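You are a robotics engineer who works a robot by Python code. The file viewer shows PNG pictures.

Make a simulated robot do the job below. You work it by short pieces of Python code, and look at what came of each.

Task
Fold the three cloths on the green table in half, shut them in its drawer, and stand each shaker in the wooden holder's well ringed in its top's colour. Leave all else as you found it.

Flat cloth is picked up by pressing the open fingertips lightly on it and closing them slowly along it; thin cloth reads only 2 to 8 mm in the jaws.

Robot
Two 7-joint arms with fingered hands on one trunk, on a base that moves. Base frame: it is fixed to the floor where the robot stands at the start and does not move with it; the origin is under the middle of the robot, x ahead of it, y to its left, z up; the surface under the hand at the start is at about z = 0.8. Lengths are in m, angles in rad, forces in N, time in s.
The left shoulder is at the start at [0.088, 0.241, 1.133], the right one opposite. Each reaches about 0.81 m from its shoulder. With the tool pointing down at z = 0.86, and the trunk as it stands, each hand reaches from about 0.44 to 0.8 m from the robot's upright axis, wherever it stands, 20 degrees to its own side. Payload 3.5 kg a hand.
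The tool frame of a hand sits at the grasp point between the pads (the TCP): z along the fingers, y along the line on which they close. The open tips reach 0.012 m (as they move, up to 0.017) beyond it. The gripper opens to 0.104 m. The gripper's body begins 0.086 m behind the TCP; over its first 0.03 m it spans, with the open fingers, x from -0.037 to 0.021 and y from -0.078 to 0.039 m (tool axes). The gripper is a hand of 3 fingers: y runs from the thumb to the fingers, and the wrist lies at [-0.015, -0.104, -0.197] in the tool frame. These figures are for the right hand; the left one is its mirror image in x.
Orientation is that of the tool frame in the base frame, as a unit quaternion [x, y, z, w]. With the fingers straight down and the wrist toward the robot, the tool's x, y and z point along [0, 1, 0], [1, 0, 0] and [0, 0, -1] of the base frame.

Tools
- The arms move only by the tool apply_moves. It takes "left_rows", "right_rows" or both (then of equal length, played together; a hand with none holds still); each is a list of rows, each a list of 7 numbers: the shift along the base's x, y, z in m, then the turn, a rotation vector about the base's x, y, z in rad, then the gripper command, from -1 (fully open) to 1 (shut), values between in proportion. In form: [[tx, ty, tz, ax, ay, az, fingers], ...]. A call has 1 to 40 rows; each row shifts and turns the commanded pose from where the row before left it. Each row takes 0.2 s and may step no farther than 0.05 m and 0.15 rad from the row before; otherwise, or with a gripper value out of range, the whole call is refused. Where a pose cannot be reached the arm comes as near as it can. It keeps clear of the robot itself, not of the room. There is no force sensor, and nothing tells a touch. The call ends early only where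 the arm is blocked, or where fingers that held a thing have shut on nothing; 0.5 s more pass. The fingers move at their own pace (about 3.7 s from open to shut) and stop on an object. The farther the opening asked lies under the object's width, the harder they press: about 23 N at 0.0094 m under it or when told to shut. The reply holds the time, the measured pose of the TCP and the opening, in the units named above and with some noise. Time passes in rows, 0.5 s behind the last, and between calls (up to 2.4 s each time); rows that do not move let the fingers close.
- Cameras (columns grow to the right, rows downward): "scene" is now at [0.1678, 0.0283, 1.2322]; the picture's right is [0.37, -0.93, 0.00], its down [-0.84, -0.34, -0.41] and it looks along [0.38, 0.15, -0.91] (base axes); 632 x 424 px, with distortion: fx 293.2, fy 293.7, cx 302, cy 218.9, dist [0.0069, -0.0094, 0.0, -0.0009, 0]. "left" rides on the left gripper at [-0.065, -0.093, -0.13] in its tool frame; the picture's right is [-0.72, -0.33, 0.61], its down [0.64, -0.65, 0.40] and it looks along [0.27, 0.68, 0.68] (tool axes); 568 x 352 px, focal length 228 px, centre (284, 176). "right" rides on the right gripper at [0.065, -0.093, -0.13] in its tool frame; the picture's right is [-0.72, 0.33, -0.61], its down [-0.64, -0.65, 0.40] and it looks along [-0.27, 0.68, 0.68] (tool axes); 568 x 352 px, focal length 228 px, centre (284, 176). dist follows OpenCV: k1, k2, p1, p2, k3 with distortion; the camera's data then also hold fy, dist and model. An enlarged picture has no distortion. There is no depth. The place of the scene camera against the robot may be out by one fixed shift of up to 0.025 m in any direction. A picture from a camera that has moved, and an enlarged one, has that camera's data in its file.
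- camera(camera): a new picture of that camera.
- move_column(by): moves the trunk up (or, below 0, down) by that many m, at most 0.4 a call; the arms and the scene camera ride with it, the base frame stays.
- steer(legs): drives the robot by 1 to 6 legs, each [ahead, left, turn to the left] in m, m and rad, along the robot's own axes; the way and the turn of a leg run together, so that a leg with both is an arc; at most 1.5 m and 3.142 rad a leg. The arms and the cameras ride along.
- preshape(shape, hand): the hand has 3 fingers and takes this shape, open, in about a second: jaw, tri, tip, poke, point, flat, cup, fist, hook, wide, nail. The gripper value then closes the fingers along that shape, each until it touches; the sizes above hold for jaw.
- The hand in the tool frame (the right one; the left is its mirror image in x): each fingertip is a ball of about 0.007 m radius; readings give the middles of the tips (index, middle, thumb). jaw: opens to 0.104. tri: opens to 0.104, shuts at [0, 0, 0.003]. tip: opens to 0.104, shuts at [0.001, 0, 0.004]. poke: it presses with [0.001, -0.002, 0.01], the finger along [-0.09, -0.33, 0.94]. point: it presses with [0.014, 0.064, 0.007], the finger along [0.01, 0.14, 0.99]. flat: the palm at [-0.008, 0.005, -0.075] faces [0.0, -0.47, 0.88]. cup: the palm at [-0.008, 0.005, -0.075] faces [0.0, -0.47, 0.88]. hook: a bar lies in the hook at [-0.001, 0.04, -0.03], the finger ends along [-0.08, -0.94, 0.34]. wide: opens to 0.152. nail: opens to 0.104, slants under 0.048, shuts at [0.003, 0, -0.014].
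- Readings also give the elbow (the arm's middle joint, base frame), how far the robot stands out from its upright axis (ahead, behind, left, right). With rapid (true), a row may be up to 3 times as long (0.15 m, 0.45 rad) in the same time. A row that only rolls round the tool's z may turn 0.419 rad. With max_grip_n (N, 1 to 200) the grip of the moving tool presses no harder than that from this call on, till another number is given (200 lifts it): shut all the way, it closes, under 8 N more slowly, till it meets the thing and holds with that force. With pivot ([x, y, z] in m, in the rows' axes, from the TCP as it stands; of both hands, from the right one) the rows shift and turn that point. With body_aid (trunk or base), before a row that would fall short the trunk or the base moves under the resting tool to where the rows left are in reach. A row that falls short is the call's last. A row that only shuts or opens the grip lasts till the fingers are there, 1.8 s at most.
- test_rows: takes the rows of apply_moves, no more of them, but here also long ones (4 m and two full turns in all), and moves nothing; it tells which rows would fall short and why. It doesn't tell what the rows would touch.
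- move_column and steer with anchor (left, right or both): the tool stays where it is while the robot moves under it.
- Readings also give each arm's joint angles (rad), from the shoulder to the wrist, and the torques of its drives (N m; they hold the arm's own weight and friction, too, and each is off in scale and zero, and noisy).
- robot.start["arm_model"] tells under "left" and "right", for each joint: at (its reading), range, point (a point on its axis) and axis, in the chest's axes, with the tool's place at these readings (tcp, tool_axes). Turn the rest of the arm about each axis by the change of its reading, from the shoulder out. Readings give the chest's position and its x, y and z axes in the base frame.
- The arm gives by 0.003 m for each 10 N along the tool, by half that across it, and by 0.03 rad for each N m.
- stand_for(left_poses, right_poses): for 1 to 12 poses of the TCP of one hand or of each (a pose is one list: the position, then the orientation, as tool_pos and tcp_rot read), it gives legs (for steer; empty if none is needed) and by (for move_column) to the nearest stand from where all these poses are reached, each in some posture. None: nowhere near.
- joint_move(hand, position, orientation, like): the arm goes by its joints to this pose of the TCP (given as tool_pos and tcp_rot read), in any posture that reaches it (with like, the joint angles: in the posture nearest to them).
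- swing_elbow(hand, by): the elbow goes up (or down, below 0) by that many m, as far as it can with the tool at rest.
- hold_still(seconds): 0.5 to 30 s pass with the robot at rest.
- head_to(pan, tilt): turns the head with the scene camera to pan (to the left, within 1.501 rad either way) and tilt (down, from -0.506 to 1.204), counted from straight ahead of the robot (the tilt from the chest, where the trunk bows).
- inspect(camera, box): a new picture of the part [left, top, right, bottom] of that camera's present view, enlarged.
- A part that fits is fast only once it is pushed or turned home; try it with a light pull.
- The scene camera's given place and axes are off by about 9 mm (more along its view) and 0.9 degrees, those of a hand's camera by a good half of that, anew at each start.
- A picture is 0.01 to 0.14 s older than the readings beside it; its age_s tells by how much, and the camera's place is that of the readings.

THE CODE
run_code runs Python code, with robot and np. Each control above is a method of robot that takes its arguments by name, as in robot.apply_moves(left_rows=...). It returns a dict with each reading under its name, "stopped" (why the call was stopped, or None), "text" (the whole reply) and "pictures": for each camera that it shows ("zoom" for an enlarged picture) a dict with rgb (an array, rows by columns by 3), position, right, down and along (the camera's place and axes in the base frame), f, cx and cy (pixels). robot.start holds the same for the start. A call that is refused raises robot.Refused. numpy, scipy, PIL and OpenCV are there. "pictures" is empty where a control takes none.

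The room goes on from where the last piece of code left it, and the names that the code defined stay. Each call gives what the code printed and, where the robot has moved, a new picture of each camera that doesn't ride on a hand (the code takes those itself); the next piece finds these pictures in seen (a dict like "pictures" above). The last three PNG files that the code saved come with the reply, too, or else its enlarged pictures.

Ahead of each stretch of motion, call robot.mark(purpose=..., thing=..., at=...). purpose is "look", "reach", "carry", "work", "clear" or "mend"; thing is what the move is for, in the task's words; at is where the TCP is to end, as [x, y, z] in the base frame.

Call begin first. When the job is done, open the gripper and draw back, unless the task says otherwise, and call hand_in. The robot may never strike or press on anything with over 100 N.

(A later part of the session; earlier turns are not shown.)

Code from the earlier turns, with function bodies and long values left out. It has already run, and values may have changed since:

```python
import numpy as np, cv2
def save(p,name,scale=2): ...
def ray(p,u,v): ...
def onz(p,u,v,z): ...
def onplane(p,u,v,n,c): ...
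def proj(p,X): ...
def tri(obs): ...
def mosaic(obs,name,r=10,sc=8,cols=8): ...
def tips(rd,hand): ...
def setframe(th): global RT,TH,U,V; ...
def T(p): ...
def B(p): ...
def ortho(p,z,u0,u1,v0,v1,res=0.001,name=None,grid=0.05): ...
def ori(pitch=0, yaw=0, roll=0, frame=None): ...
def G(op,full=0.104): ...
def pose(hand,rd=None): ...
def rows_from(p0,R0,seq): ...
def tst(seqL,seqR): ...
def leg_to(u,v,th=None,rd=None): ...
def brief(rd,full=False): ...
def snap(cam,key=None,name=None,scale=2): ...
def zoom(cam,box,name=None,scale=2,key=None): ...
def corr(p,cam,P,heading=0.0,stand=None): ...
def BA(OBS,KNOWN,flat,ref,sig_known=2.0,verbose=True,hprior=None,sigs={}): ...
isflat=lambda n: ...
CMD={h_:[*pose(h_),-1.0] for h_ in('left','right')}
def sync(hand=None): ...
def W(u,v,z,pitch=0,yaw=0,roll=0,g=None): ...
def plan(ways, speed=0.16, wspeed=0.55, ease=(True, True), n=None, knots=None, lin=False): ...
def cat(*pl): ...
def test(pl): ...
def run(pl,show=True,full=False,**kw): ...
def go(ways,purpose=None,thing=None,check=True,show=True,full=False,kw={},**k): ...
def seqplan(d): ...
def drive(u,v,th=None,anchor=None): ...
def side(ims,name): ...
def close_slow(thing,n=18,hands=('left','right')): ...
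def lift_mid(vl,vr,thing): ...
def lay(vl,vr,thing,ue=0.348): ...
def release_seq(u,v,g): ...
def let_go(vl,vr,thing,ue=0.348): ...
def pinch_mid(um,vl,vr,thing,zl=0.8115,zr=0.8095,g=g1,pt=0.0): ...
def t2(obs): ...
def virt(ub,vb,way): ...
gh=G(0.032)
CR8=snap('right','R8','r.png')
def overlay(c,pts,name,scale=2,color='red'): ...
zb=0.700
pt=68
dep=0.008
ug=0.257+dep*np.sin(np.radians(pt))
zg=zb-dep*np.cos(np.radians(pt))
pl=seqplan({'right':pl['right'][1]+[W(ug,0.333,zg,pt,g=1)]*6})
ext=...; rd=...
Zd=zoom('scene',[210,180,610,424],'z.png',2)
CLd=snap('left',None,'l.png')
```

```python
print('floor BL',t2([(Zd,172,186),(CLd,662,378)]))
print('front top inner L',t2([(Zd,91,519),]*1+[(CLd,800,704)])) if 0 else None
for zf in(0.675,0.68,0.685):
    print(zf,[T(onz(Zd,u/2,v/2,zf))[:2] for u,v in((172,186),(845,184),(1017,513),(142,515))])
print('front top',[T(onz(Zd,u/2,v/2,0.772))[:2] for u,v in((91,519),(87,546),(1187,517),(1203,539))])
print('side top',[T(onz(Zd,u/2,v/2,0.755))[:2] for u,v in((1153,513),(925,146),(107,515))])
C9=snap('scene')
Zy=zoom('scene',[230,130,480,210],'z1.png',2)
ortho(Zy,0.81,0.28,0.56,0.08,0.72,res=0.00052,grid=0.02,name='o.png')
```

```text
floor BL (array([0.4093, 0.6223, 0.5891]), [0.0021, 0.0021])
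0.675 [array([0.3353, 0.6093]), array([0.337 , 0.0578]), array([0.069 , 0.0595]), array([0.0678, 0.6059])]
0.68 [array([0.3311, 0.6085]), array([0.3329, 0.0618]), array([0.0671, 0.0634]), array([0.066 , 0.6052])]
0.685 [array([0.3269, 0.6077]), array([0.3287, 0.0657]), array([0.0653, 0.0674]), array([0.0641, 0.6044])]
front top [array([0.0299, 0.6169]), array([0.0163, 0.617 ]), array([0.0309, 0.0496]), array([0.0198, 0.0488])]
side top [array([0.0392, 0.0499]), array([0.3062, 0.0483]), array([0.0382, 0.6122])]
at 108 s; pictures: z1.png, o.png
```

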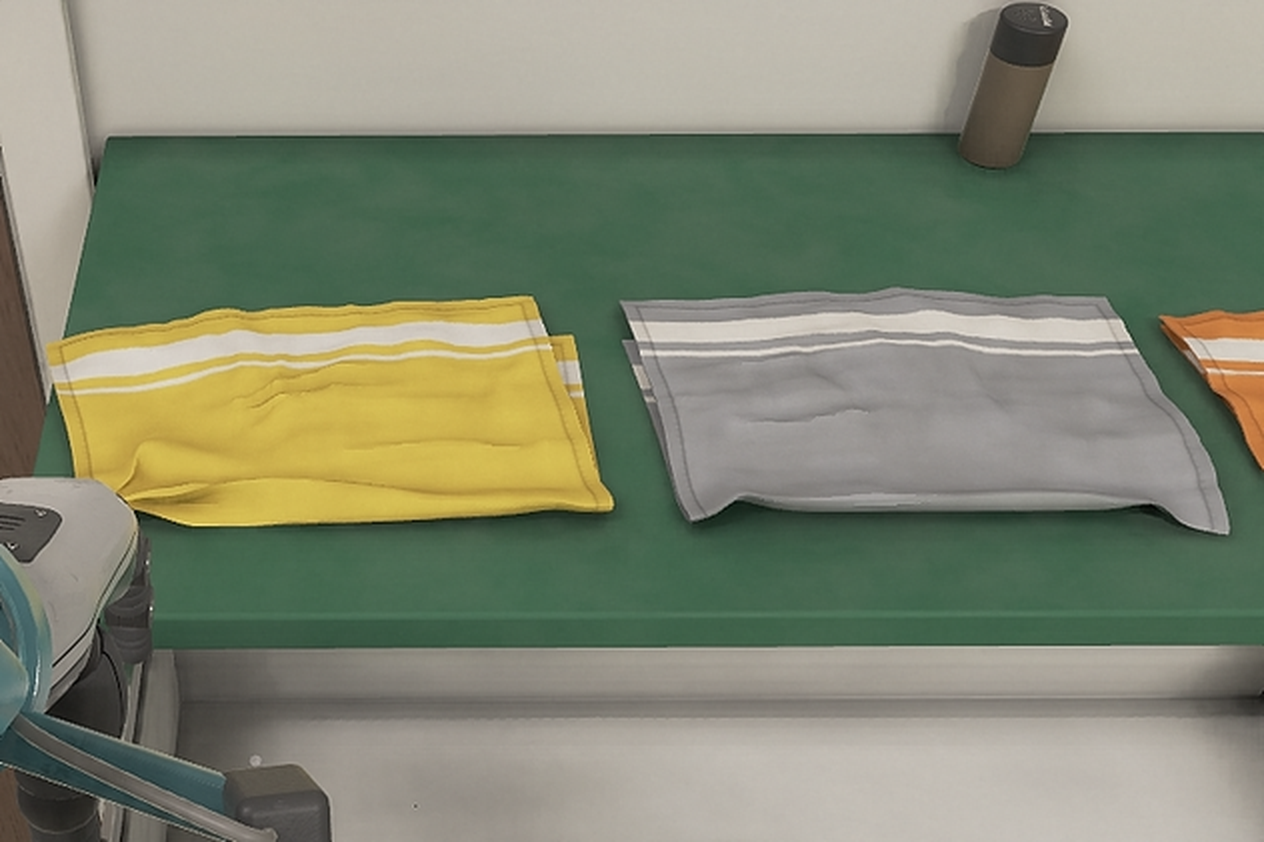

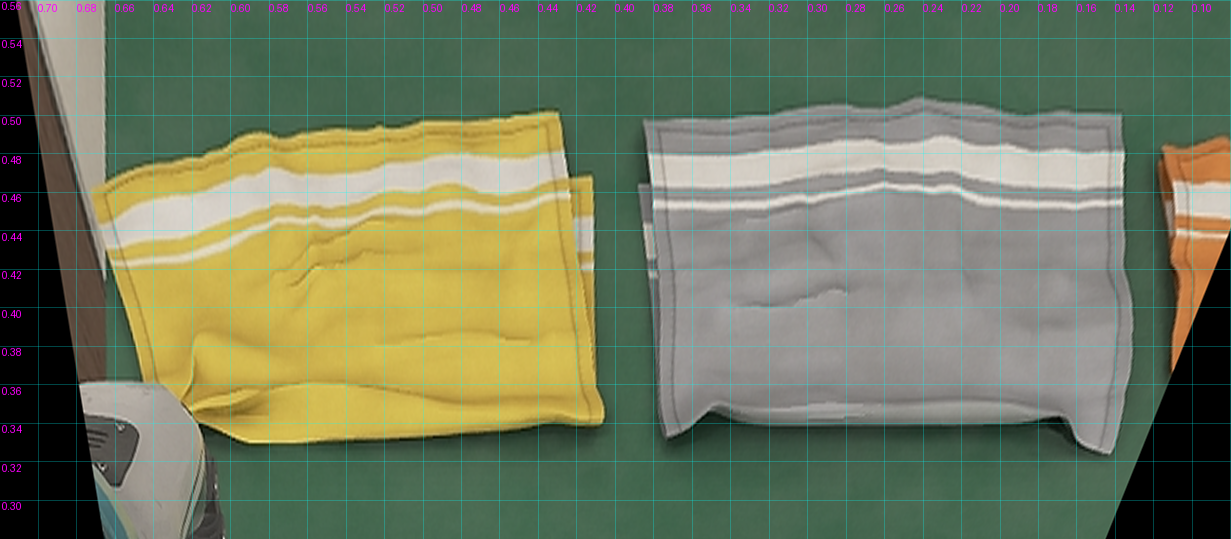

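```python
ue=ug-ext+0.002
robot.mark(purpose='clear',thing='drawer',at=B([ue-0.03,0.333,0.708]).tolist())
pl=seqplan({'right':[W(ue,0.333,zg,pt,g=gh)]*4+[W(ue-0.006,0.333,zg+0.002,pt,g=gh),W(ue-0.018,0.333,zg+0.007,pt,g=gh),W(ue-0.030,0.333,zg+0.012,pt,g=gh)]})
if test(pl): rd=run(pl,full=True)
gR=G(0.05);gL=G(0.04)
l0=T(CMD['left'][0])
rd=go(dict(left=[W(0.15,0.597,0.887,7,g=G(0.075)),W(0.18,0.60,0.886,7),W(0.27,0.61,0.875,5,g=gL),W(0.353,0.615,0.845,4,g=gL)],
           right=[W(-0.034,0.335,0.80,62,g=gh),W(0.05,0.35,0.862,45,g=gR),W(0.22,0.405,0.875,15,g=gR),W(0.356,0.44,0.845,4,g=gR)]),'reach','yellow cloth',speed=0.18,wspeed=0.6,full=True)
CL5=snap('left',None,'l.png');CR5=snap('right',None,'r.png');zoom('scene',[220,100,400,220],'z.png')
```

```text
TEST 7 rows: every row is in reach
t 110.7 stopped None base uv [-0.335   0.5206] hd-TH 0.0040 chest [-0.2665  0.5164  1.1364] out [0.55, 0.24, 0.36, 0.47]
  left [0.1444 0.5966 0.8864] yaw,roll,pitch [-0.7 -0.   6.9] open 0.0753 elbow [-0.0729  0.8088  0.89  ] q [0.745, 0.239, -0.77, 2.232, 0.026, -1.908, 0.799] tq [12.49, -0.94, 4.55, 3.75, -0.48, 0.62, 0.02]
     tips [[-0.006, 0.045, 0.0039], [0.0112, 0.044, 0.0037], [-0.0005, -0.0459, 0.0031]] [0.1894 0.5901 0.888  0.1886 0.6073 0.888  0.0992 0.5967 0.8778]
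  right [-0.0377  0.3346  0.7092] yaw,roll,pitch [ 0.1 -0.1 67.9] open 0.0294 elbow [-0.2487  0.1141  0.877 ] q [0.188, 0.66, -1.609, 1.587, -1.785, -1.763, 2.19] tq [0.27, 1.96, 1.03, 3.15, -0.86, -0.51, 0.04]
     tips [[0.0064, 0.0228, 0.0041], [-0.0109, 0.0232, 0.0047], [0.0001, -0.0245, 0.0033]] [-0.0253  0.3411  0.7288 -0.0246  0.3238  0.729  -0.0438  0.3347  0.6853]
TEST 17 rows: right hand would fall short: row 7, 8 (row 7: joint 4 at its end (1 is at the shoulder); short by 0.022 m and 0.07 rad; another posture of the arm reaches the last pose; with body_aid the robot looks for a place from which the rows are in reach)
left fingertips at the last pose, as now bent (base frame): [[0.589, 0.428, 0.845], [0.594, 0.444, 0.845], [0.507, 0.466, 0.839]]
right fingertips at the last pose, as now bent (base frame): [[0.514, 0.283, 0.843], [0.508, 0.267, 0.843], [0.468, 0.294, 0.841]]
not run
at 111 s; pictures: scene, l.png, r.png, z.png
```

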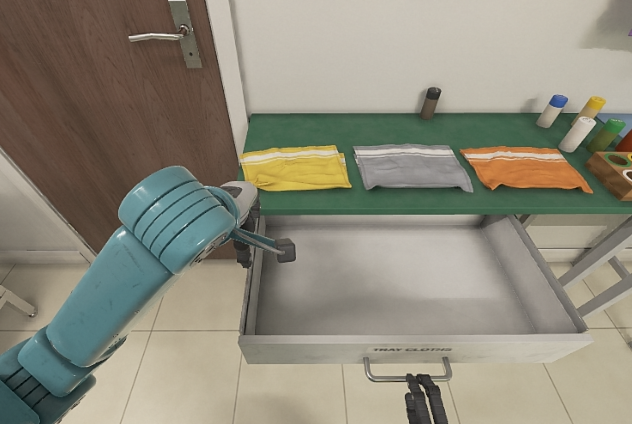

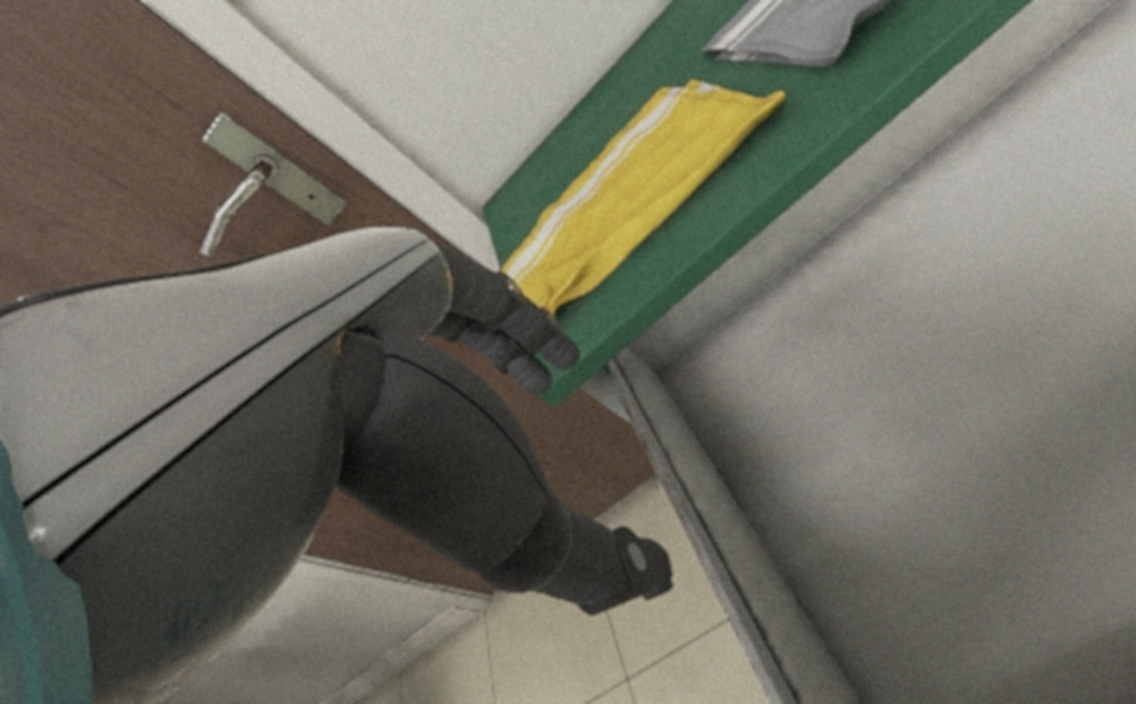

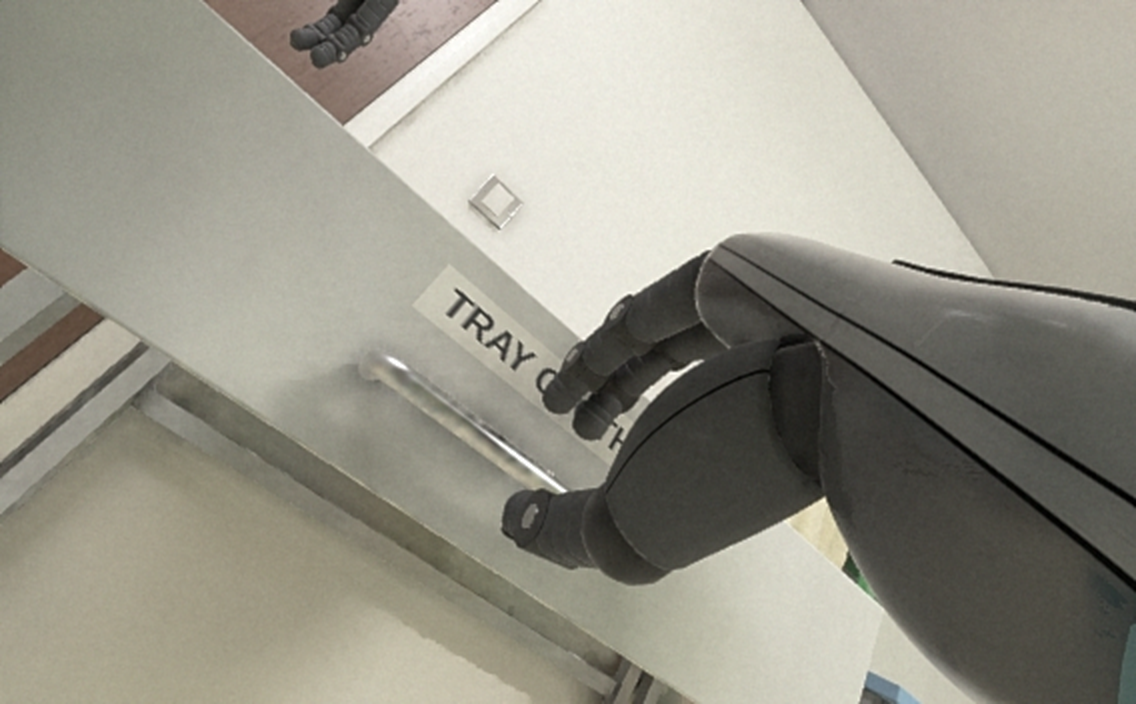

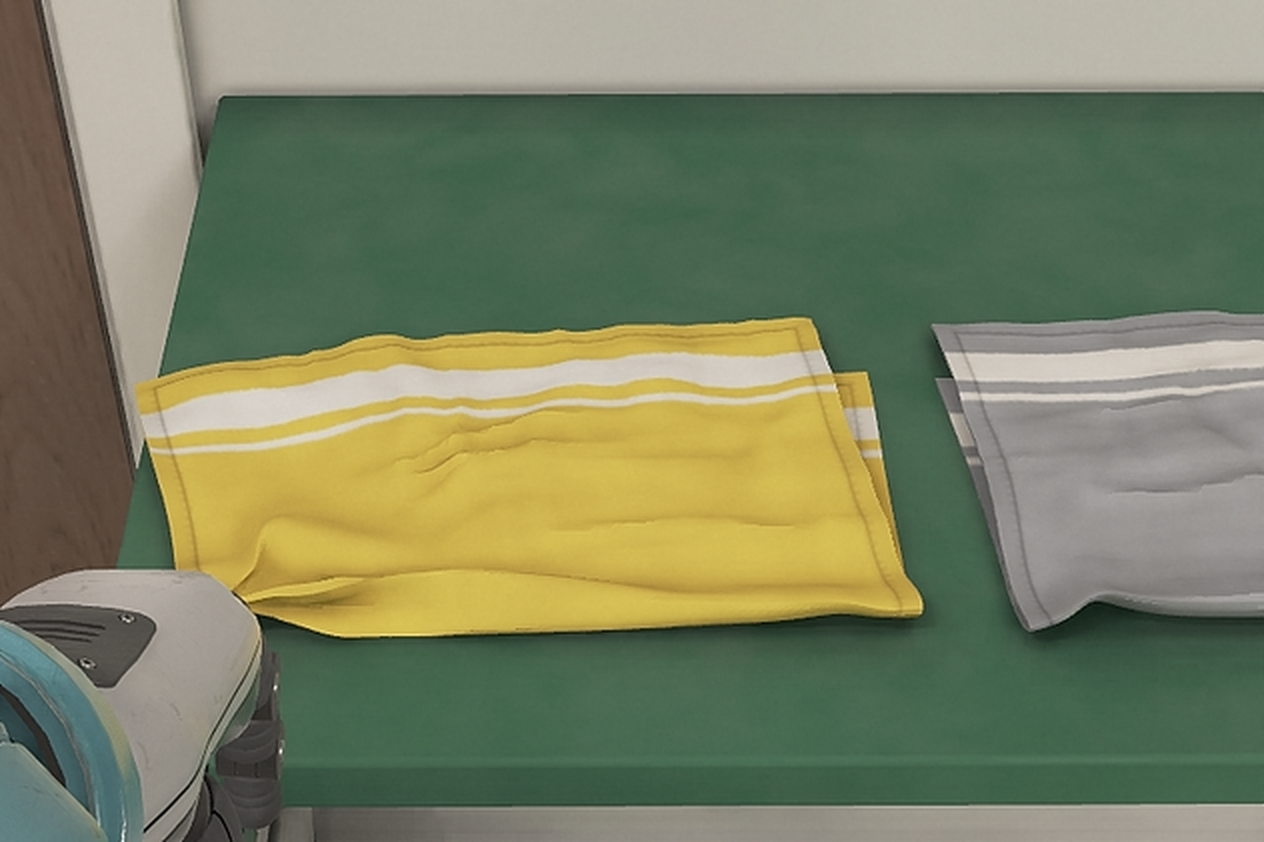

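```python
rd=go(dict(left=[W(0.15,0.597,0.887,7,g=G(0.075)),W(0.18,0.60,0.886,7),W(0.27,0.61,0.875,5,g=gL),W(0.353,0.615,0.845,4,g=gL)],
           right=[W(-0.032,0.333,0.795,67,g=gh),W(0.06,0.34,0.842,59,g=gR),W(0.21,0.39,0.865,30,g=gR),W(0.356,0.44,0.845,4,g=gR)]),'reach','yellow cloth',speed=0.18,wspeed=0.6,full=True)
CL5=snap('left',None,'l.png');CR5=snap('right',None,'r.png');zoom('scene',[220,100,400,220],'z.png')
```

```text
TEST 17 rows: every row is in reach
t 114.6 stopped None base uv [-0.335   0.5206] hd-TH 0.0040 chest [-0.2666  0.5163  1.1364] out [0.76, 0.24, 0.33, 0.34]
  left [0.3533 0.6146 0.8455] yaw,roll,pitch [-0.1  0.   4. ] open 0.0372 elbow [0.006  0.7757 0.967 ] q [1.108, 0.122, -0.696, 1.223, 0.23, -1.307, 0.614] tq [19.38, -0.76, 4.82, 5.26, -0.42, 0.68, 0.07]
     tips [[-0.0056, 0.027, 0.0041], [0.0112, 0.0266, 0.0036], [0.0001, -0.027, 0.0025]] [0.3805 0.609  0.8433 0.3801 0.6258 0.8438 0.3265 0.6147 0.8411]
  right [0.3569 0.4413 0.8456] yaw,roll,pitch [ 0.  -0.   3.9] open 0.0476 elbow [0.0255 0.2482 1.003 ] q [1.269, 0.173, -1.011, 1.15, 0.421, -1.237, 0.822] tq [13.46, -0.19, 4.22, 3.4, -0.61, 0.64, 0.13]
     tips [[0.0063, 0.0319, 0.0039], [-0.0105, 0.0317, 0.0045], [-0.0007, -0.0325, 0.0024]] [0.389  0.4476 0.8439 0.3888 0.4308 0.8433 0.3246 0.4406 0.841 ]
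at 115 s; pictures: scene, l.png, r.png, z.png
```

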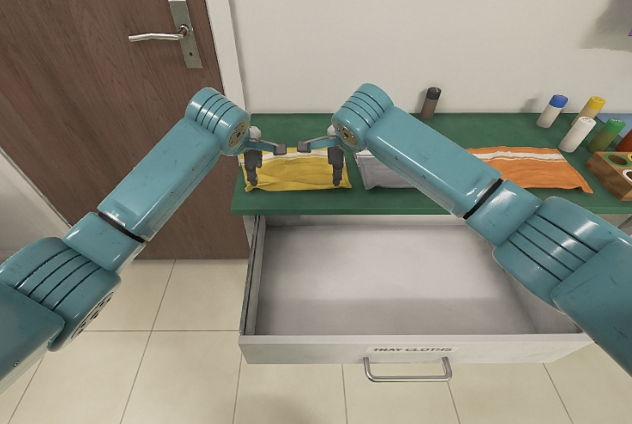

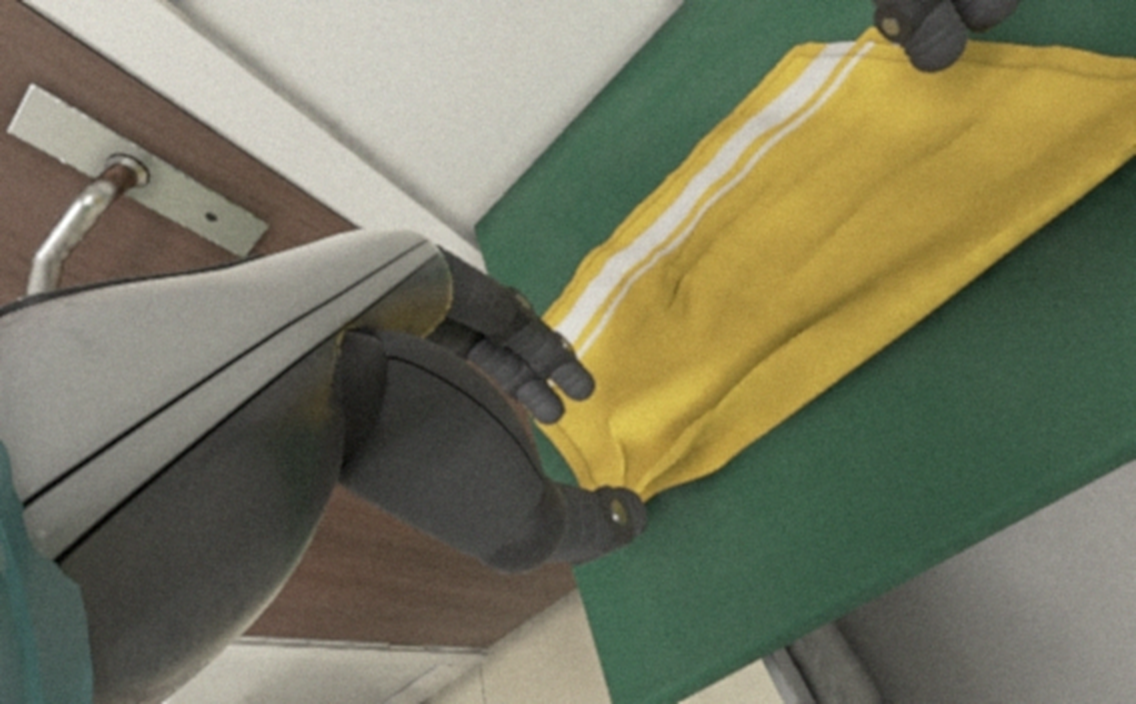

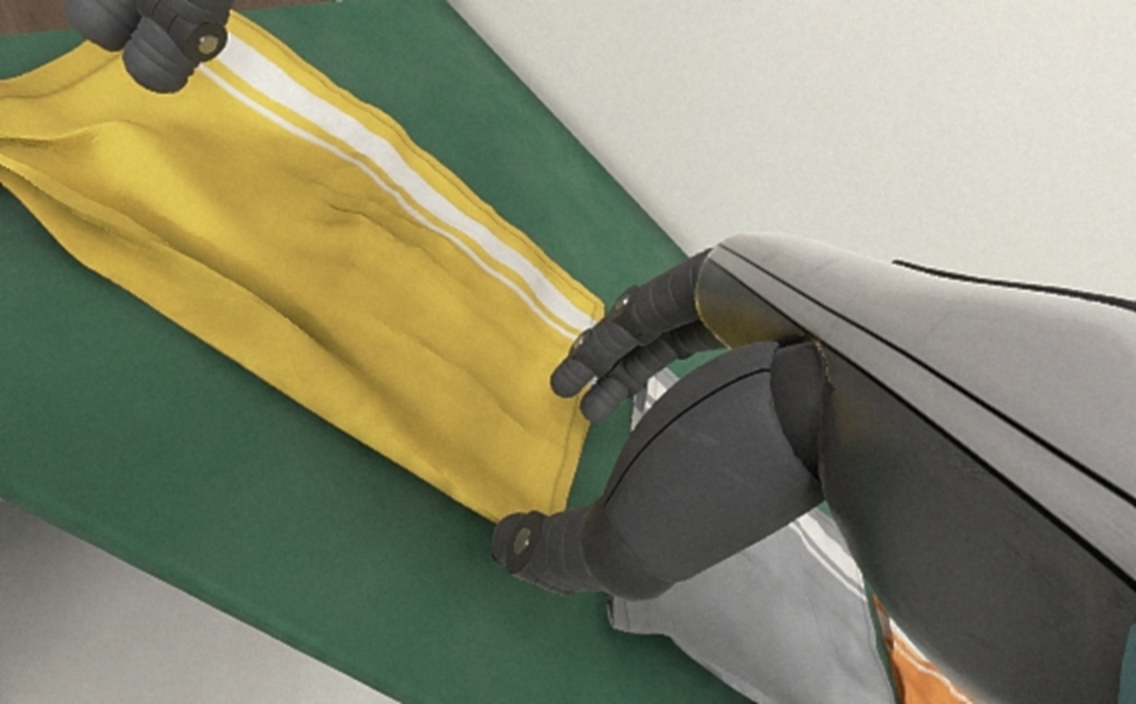

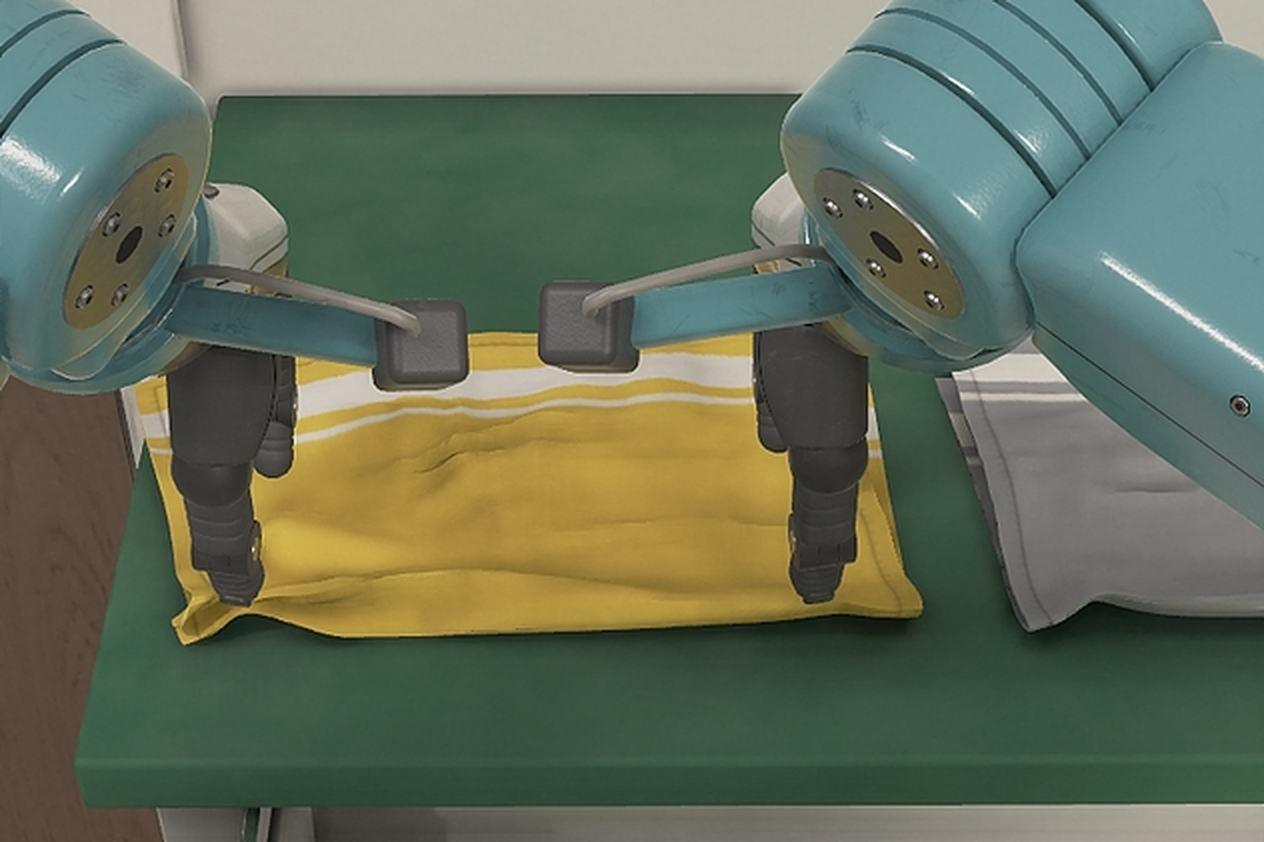

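```python
def pinch_fold(thing,uL,vL,uR,vR,shL,shR,zl=0.812,zr=0.810,n=12,down=True):
    gl,gr=CMD['left'][2],CMD['right'][2]
    if down:
        robot.mark(purpose='reach',thing=thing,at=B([uR,vR,zr]).tolist())
        pl=seqplan({'left':[W(uL,vL,zl+dz,4,g=gl) for dz in(0.027,0.017,0.008,0.003,0)],'right':[W(uR,vR,zr+dz,4,g=gr) for dz in(0.028,0.018,0.008,0.003,0)]})
    else: pl=seqplan({'left':[],'right':[]})
    f=list(np.linspace(0,1,n+1)[1:])+[1,1]
    d={'left':pl['left'][1]+[W(uL+shL*s_,vL,zl,4-2.5*s_,g=gl+(1-gl)*s_) for s_ in f],'right':pl['right'][1]+[W(uR+shR*s_,vR,zr,4-2.5*s_,g=gr+(1-gr)*s_) for s_ in f]}
    pl=seqplan(d)
    if test(pl): return run(pl,full=True)
rd=pinch_fold('yellow cloth',0.354,0.615,0.357,0.44,0.010,-0.003)
CL5=snap('left',None,'l.png');CR5=snap('right',None,'r.png');Zz=zoom('scene',[220,100,400,220],'z.png')
```

```text
TEST 19 rows: every row is in reach
t 118.8 stopped None base uv [-0.335   0.5206] hd-TH 0.0040 chest [-0.2672  0.5164  1.1365] out [0.75, 0.24, 0.32, 0.34]
  left [0.3632 0.6135 0.8142] yaw,roll,pitch [-0.3 -0.2  1.8] open 0.0073 elbow [0.0091 0.7619 0.971 ] q [1.126, 0.079, -0.695, 1.049, 0.244, -1.208, 0.578] tq [17.31, 0.06, 3.67, 3.01, -0.42, -0.03, -0.11]
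     tips [[-0.0063, 0.0088, 0.0033], [0.0113, 0.0114, 0.0027], [-0.0004, -0.0034, -0.0004]] [0.3721 0.6072 0.8112 0.3747 0.6248 0.8118 0.3598 0.6132 0.8145]
  right [0.3551 0.4421 0.8122] yaw,roll,pitch [0.3 0.1 1.5] open 0.007 elbow [0.0229 0.2579 0.995 ] q [1.239, 0.14, -1.011, 1.052, 0.428, -1.176, 0.791] tq [11.95, -0.52, 3.31, 2.24, -0.19, -0.16, -0.02]
     tips [[0.0049, 0.01, 0.0035], [-0.0103, 0.0081, 0.0023], [0.0002, -0.0017, 0.0003]] [0.3651 0.447  0.809  0.3633 0.4318 0.8101 0.3534 0.4423 0.8119]
at 119 s; pictures: scene, l.png, r.png, z.png
```

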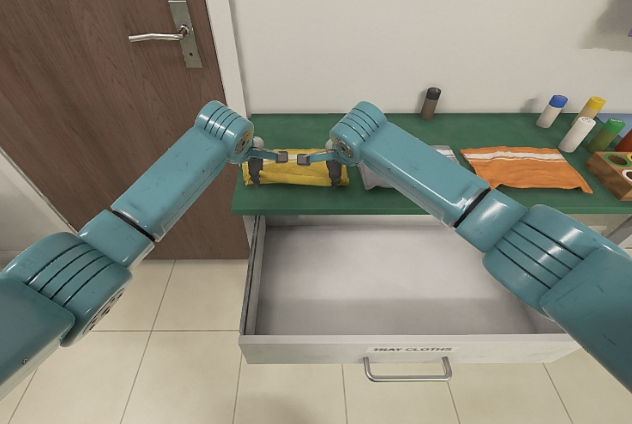

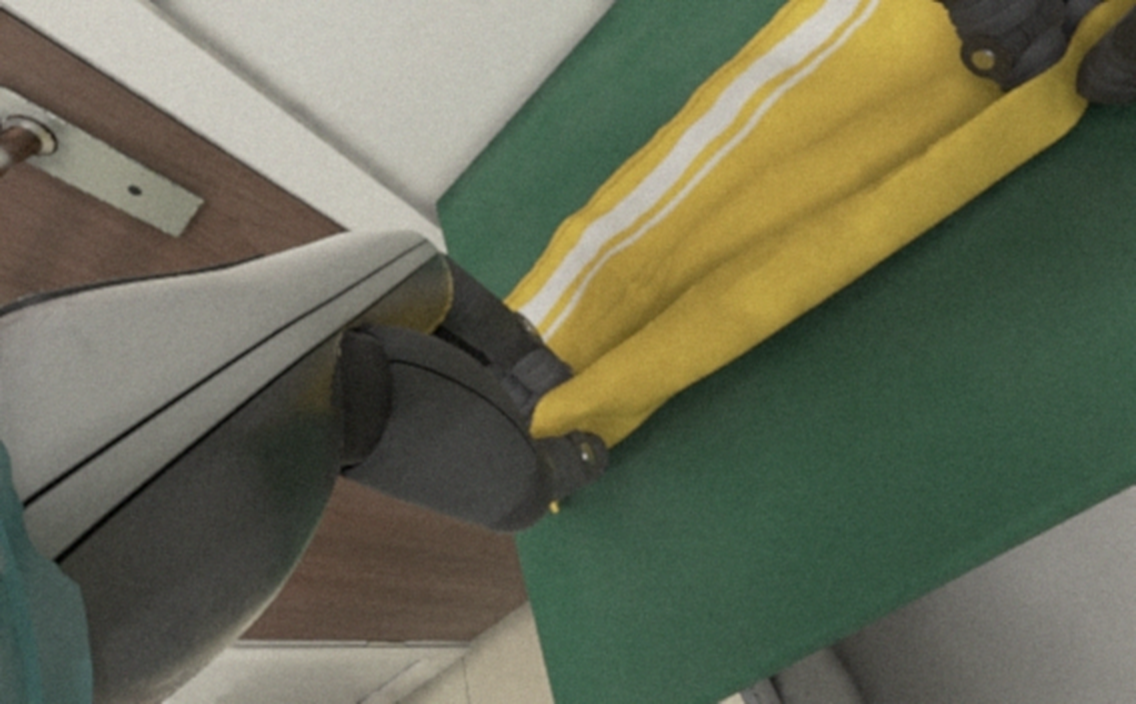

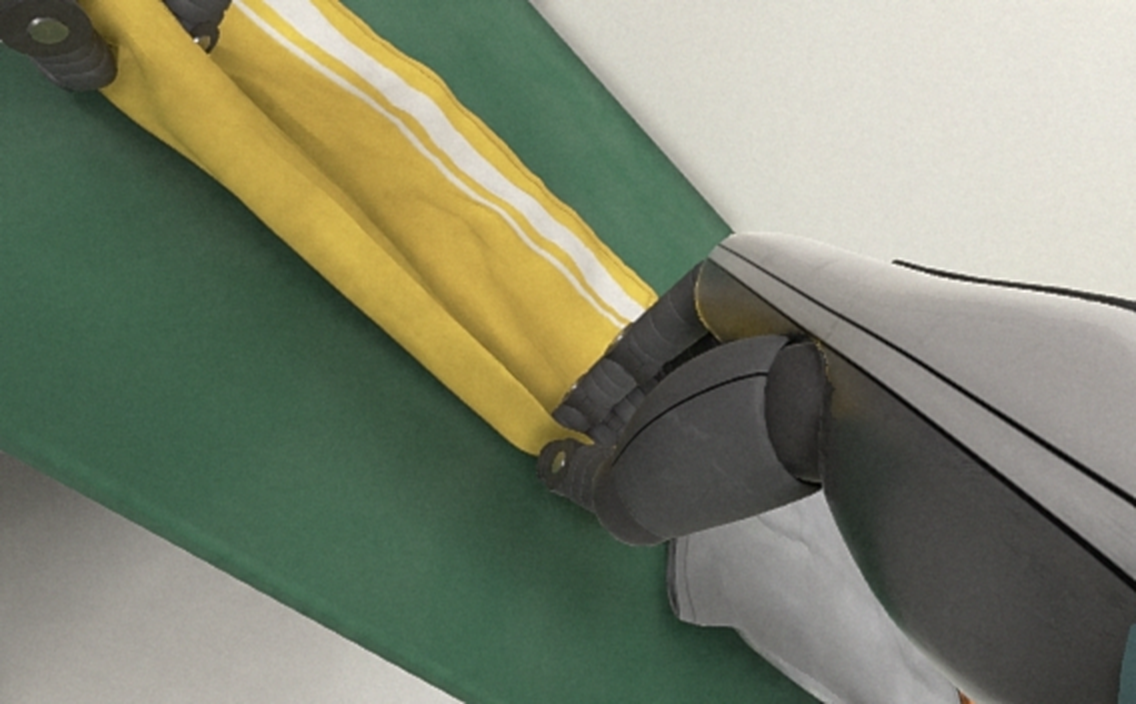

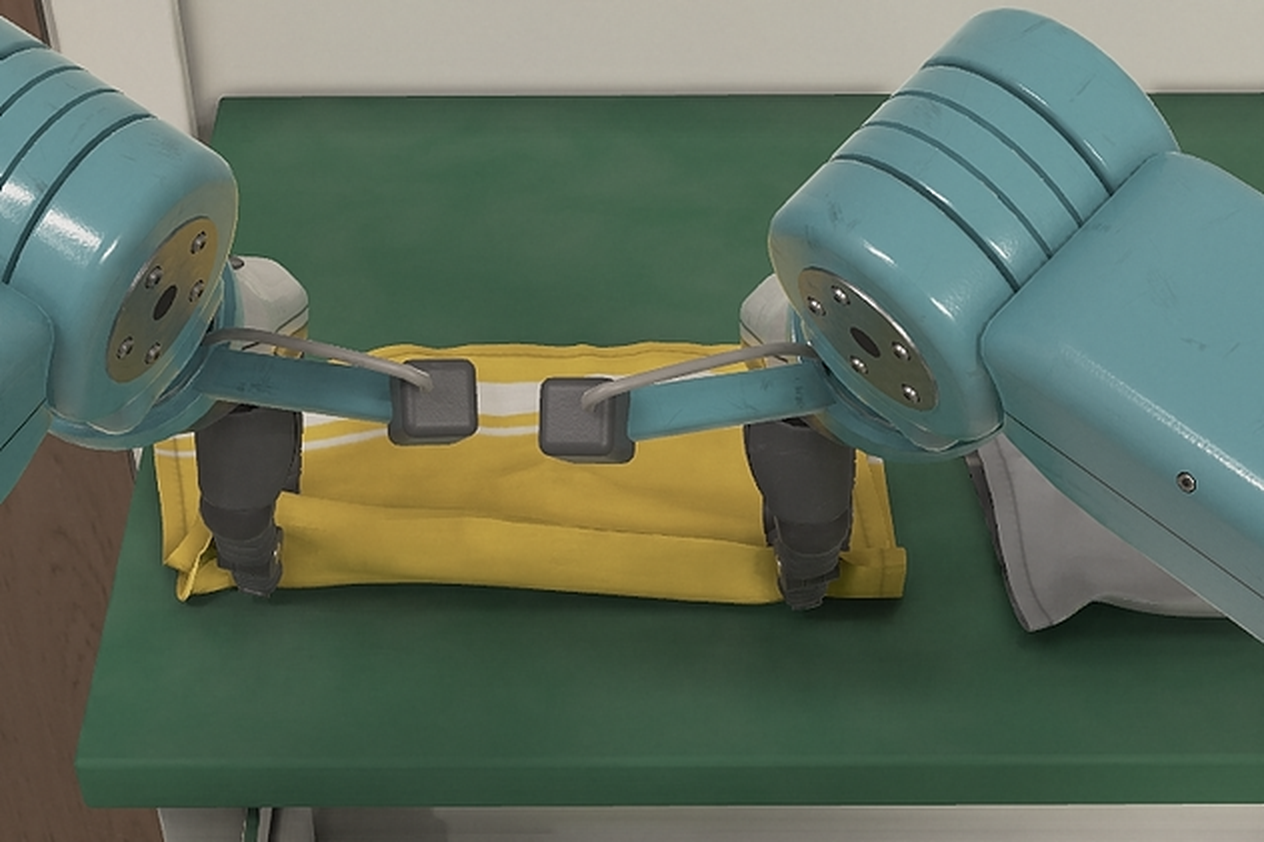

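```python
def carry_in(thing,vl0,vr0,vl1,vr1,uh=0.256,zh=0.835,dl=(0,0)):
    pth=[(0.350,0.872,2,0.0),(0.315,0.935,2,0.25),(0.265,0.925,1,0.85),(uh,zh,0,1)]
    return go(dict(left=[W(u+dl[0]*(1-f),vl0+(vl1-vl0)*f,z+dl[1],p) for u,z,p,f in pth],right=[W(u,vr0+(vr1-vr0)*f,z,p) for u,z,p,f in pth]),'carry',thing,speed=0.11,full=True)
rd=carry_in('yellow cloth',0.615,0.44,0.559,0.381,dl=(0.005,-0.004))
CL5=snap('left',None,'l.png');CR5=snap('right',None,'r.png');Zz=zoom('scene',[230,150,450,300],'z.png')
```

```text
TEST 16 rows: every row is in reach
t 123.7 stopped None base uv [-0.335   0.5206] hd-TH 0.0040 chest [-0.2664  0.5164  1.1363] out [0.64, 0.24, 0.35, 0.44]
  left [0.2567 0.559  0.8319] yaw,roll,pitch [-0.1  0.2  0.4] open 0.0064 elbow [-0.0001  0.8001  0.962 ] q [1.107, 0.223, -1.023, 1.576, 0.34, -1.529, 0.986] tq [18.52, -0.05, 7.54, 3.1, -0.67, 0.09, -0.14]
     tips [[-0.002, 0.0094, 0.0026], [0.0114, 0.01, 0.0028], [0.0014, -0.0041, 0.0013]] [0.2661 0.5569 0.8294 0.2667 0.5703 0.8292 0.2526 0.5604 0.8306]
  right [0.2571 0.3831 0.8352] yaw,roll,pitch [0.2 0.2 0.3] open 0.0036 elbow [-0.0203  0.1549  0.971 ] q [1.086, 0.49, -0.983, 1.726, 0.478, -1.456, 0.93] tq [11.83, 1.34, 5.3, 2.35, -0.87, 0.11, 0.0]
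     tips [[0.0083, 0.0088, 0.0041], [-0.0109, 0.0052, 0.0018], [0.0021, -0.0029, 0.0013]] [0.2659 0.3914 0.8312 0.2624 0.3722 0.8334 0.2542 0.3852 0.8339]
at 124 s; pictures: scene, l.png, r.png, z.png
```

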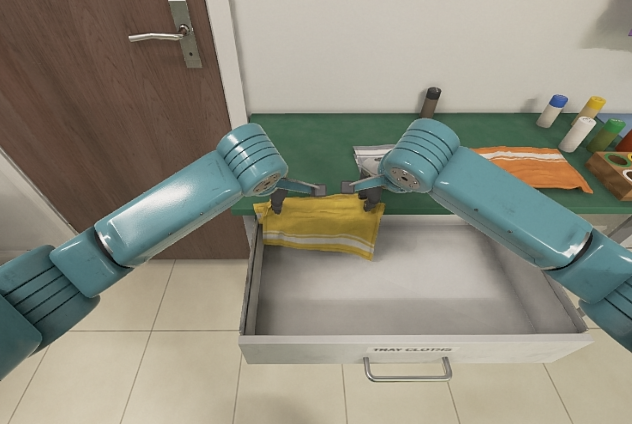

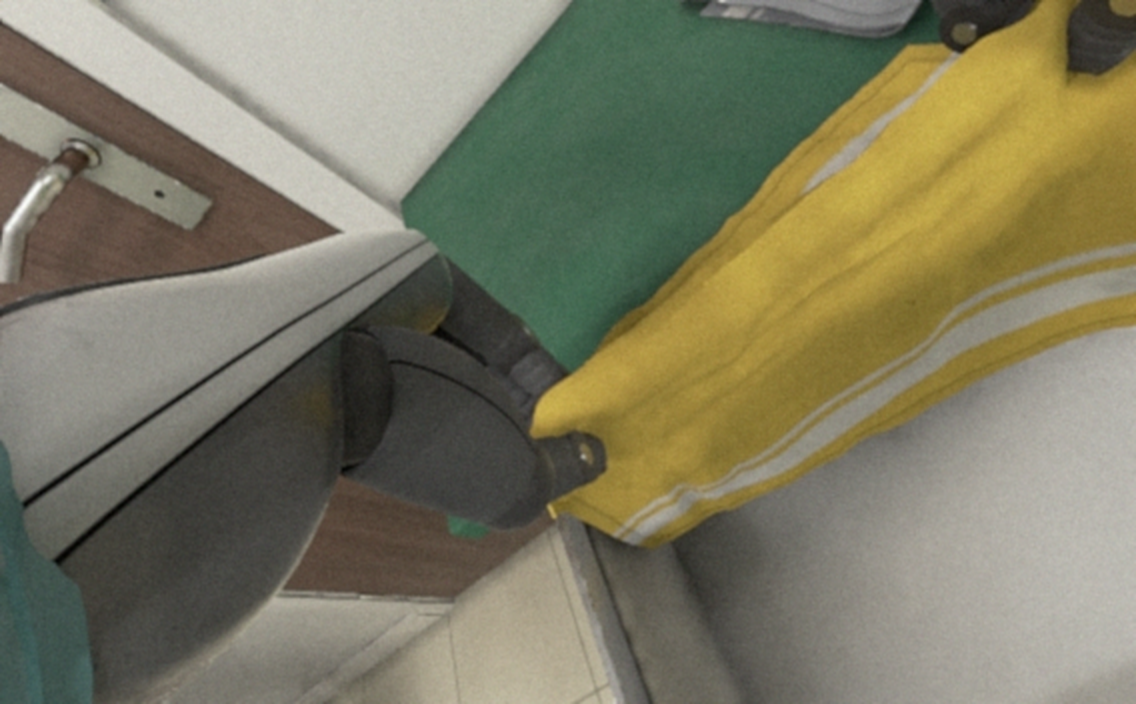

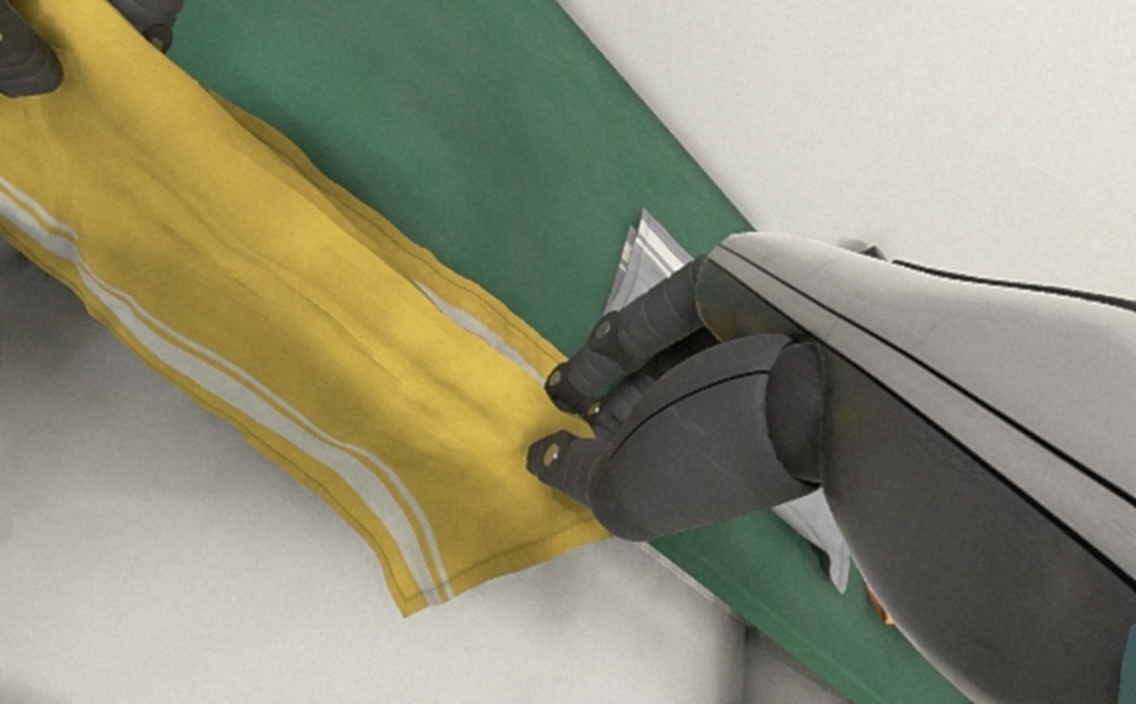

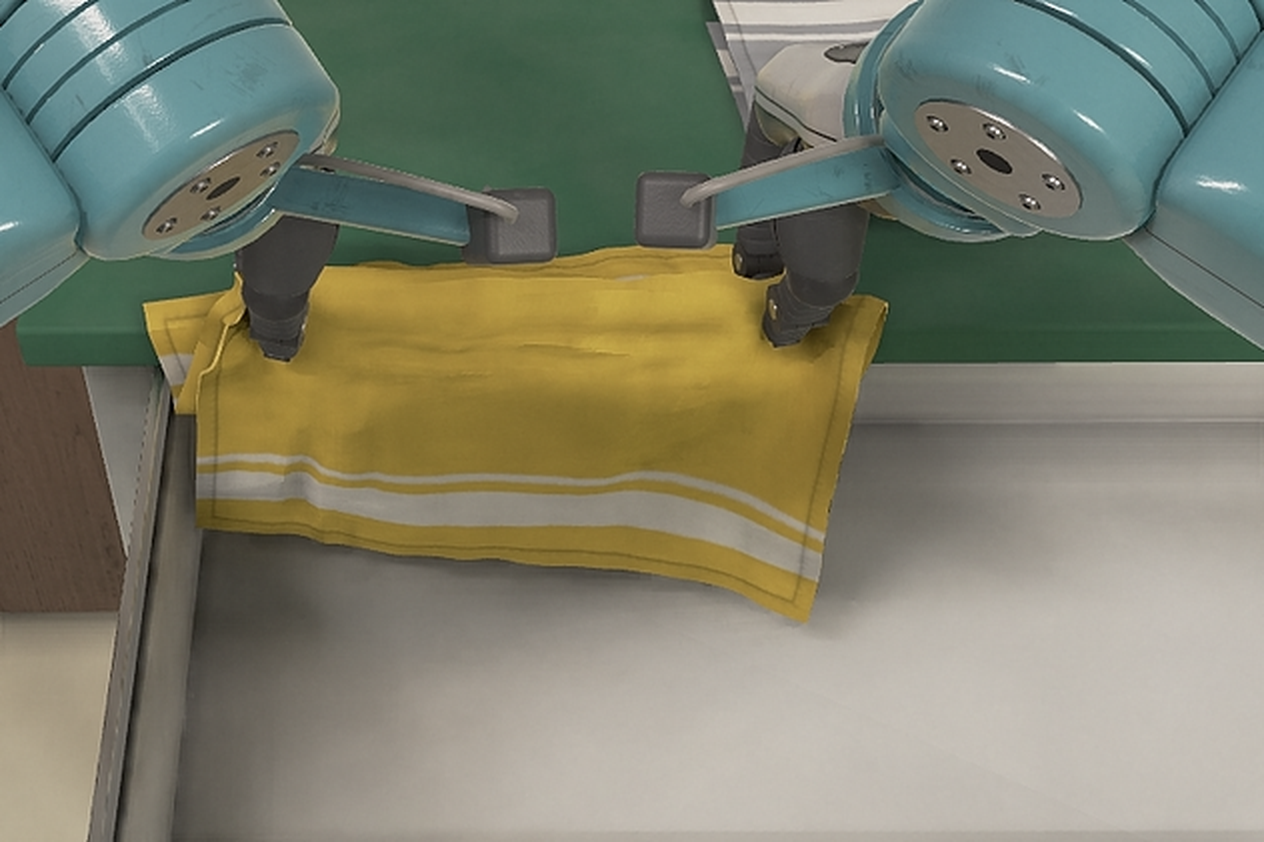

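```python
rd=go(dict(left=[W(0.215,0.555,0.846,0),W(0.178,0.553,0.846,0)],right=[W(0.215,0.377,0.85,0),W(0.178,0.375,0.85,0)]),'mend','yellow cloth',speed=0.10,full=True)
CL5=snap('left',None,'l.png');CR5=snap('right',None,'r.png');Zz=zoom('scene',[230,170,450,320],'z.png')
```

```text
TEST 7 rows: every row is in reach
t 126.2 stopped None base uv [-0.335   0.5206] hd-TH 0.0040 chest [-0.2662  0.5164  1.1357] out [0.56, 0.24, 0.36, 0.47]
  left [0.1783 0.5534 0.847 ] yaw,roll,pitch [-0.1 -0.1  0.1] open 0.0064 elbow [-0.0153  0.8147  0.945 ] q [1.037, 0.276, -1.059, 1.913, 0.312, -1.759, 1.114] tq [16.36, -0.4, 7.55, 2.93, -0.64, -0.2, -0.14]
     tips [[-0.002, 0.0094, 0.0026], [0.0114, 0.01, 0.0028], [0.0014, -0.0041, 0.0013]] [0.1877 0.5514 0.8444 0.1884 0.5648 0.8442 0.1742 0.5548 0.8457]
  right [0.1787 0.3769 0.8507] yaw,roll,pitch [ 0.1  0.2 -0. ] open 0.0036 elbow [-0.0465  0.1225  0.965 ] q [1.005, 0.611, -0.979, 2.086, 0.476, -1.637, 1.068] tq [9.69, 1.65, 4.91, 2.2, -1.01, -0.2, -0.02]
     tips [[0.0083, 0.0088, 0.0041], [-0.0109, 0.0052, 0.0018], [0.0021, -0.0029, 0.0013]] [0.1875 0.3852 0.8466 0.1839 0.366  0.8489 0.1758 0.379  0.8494]
at 129 s; pictures: scene, l.png, r.png, z.png
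```

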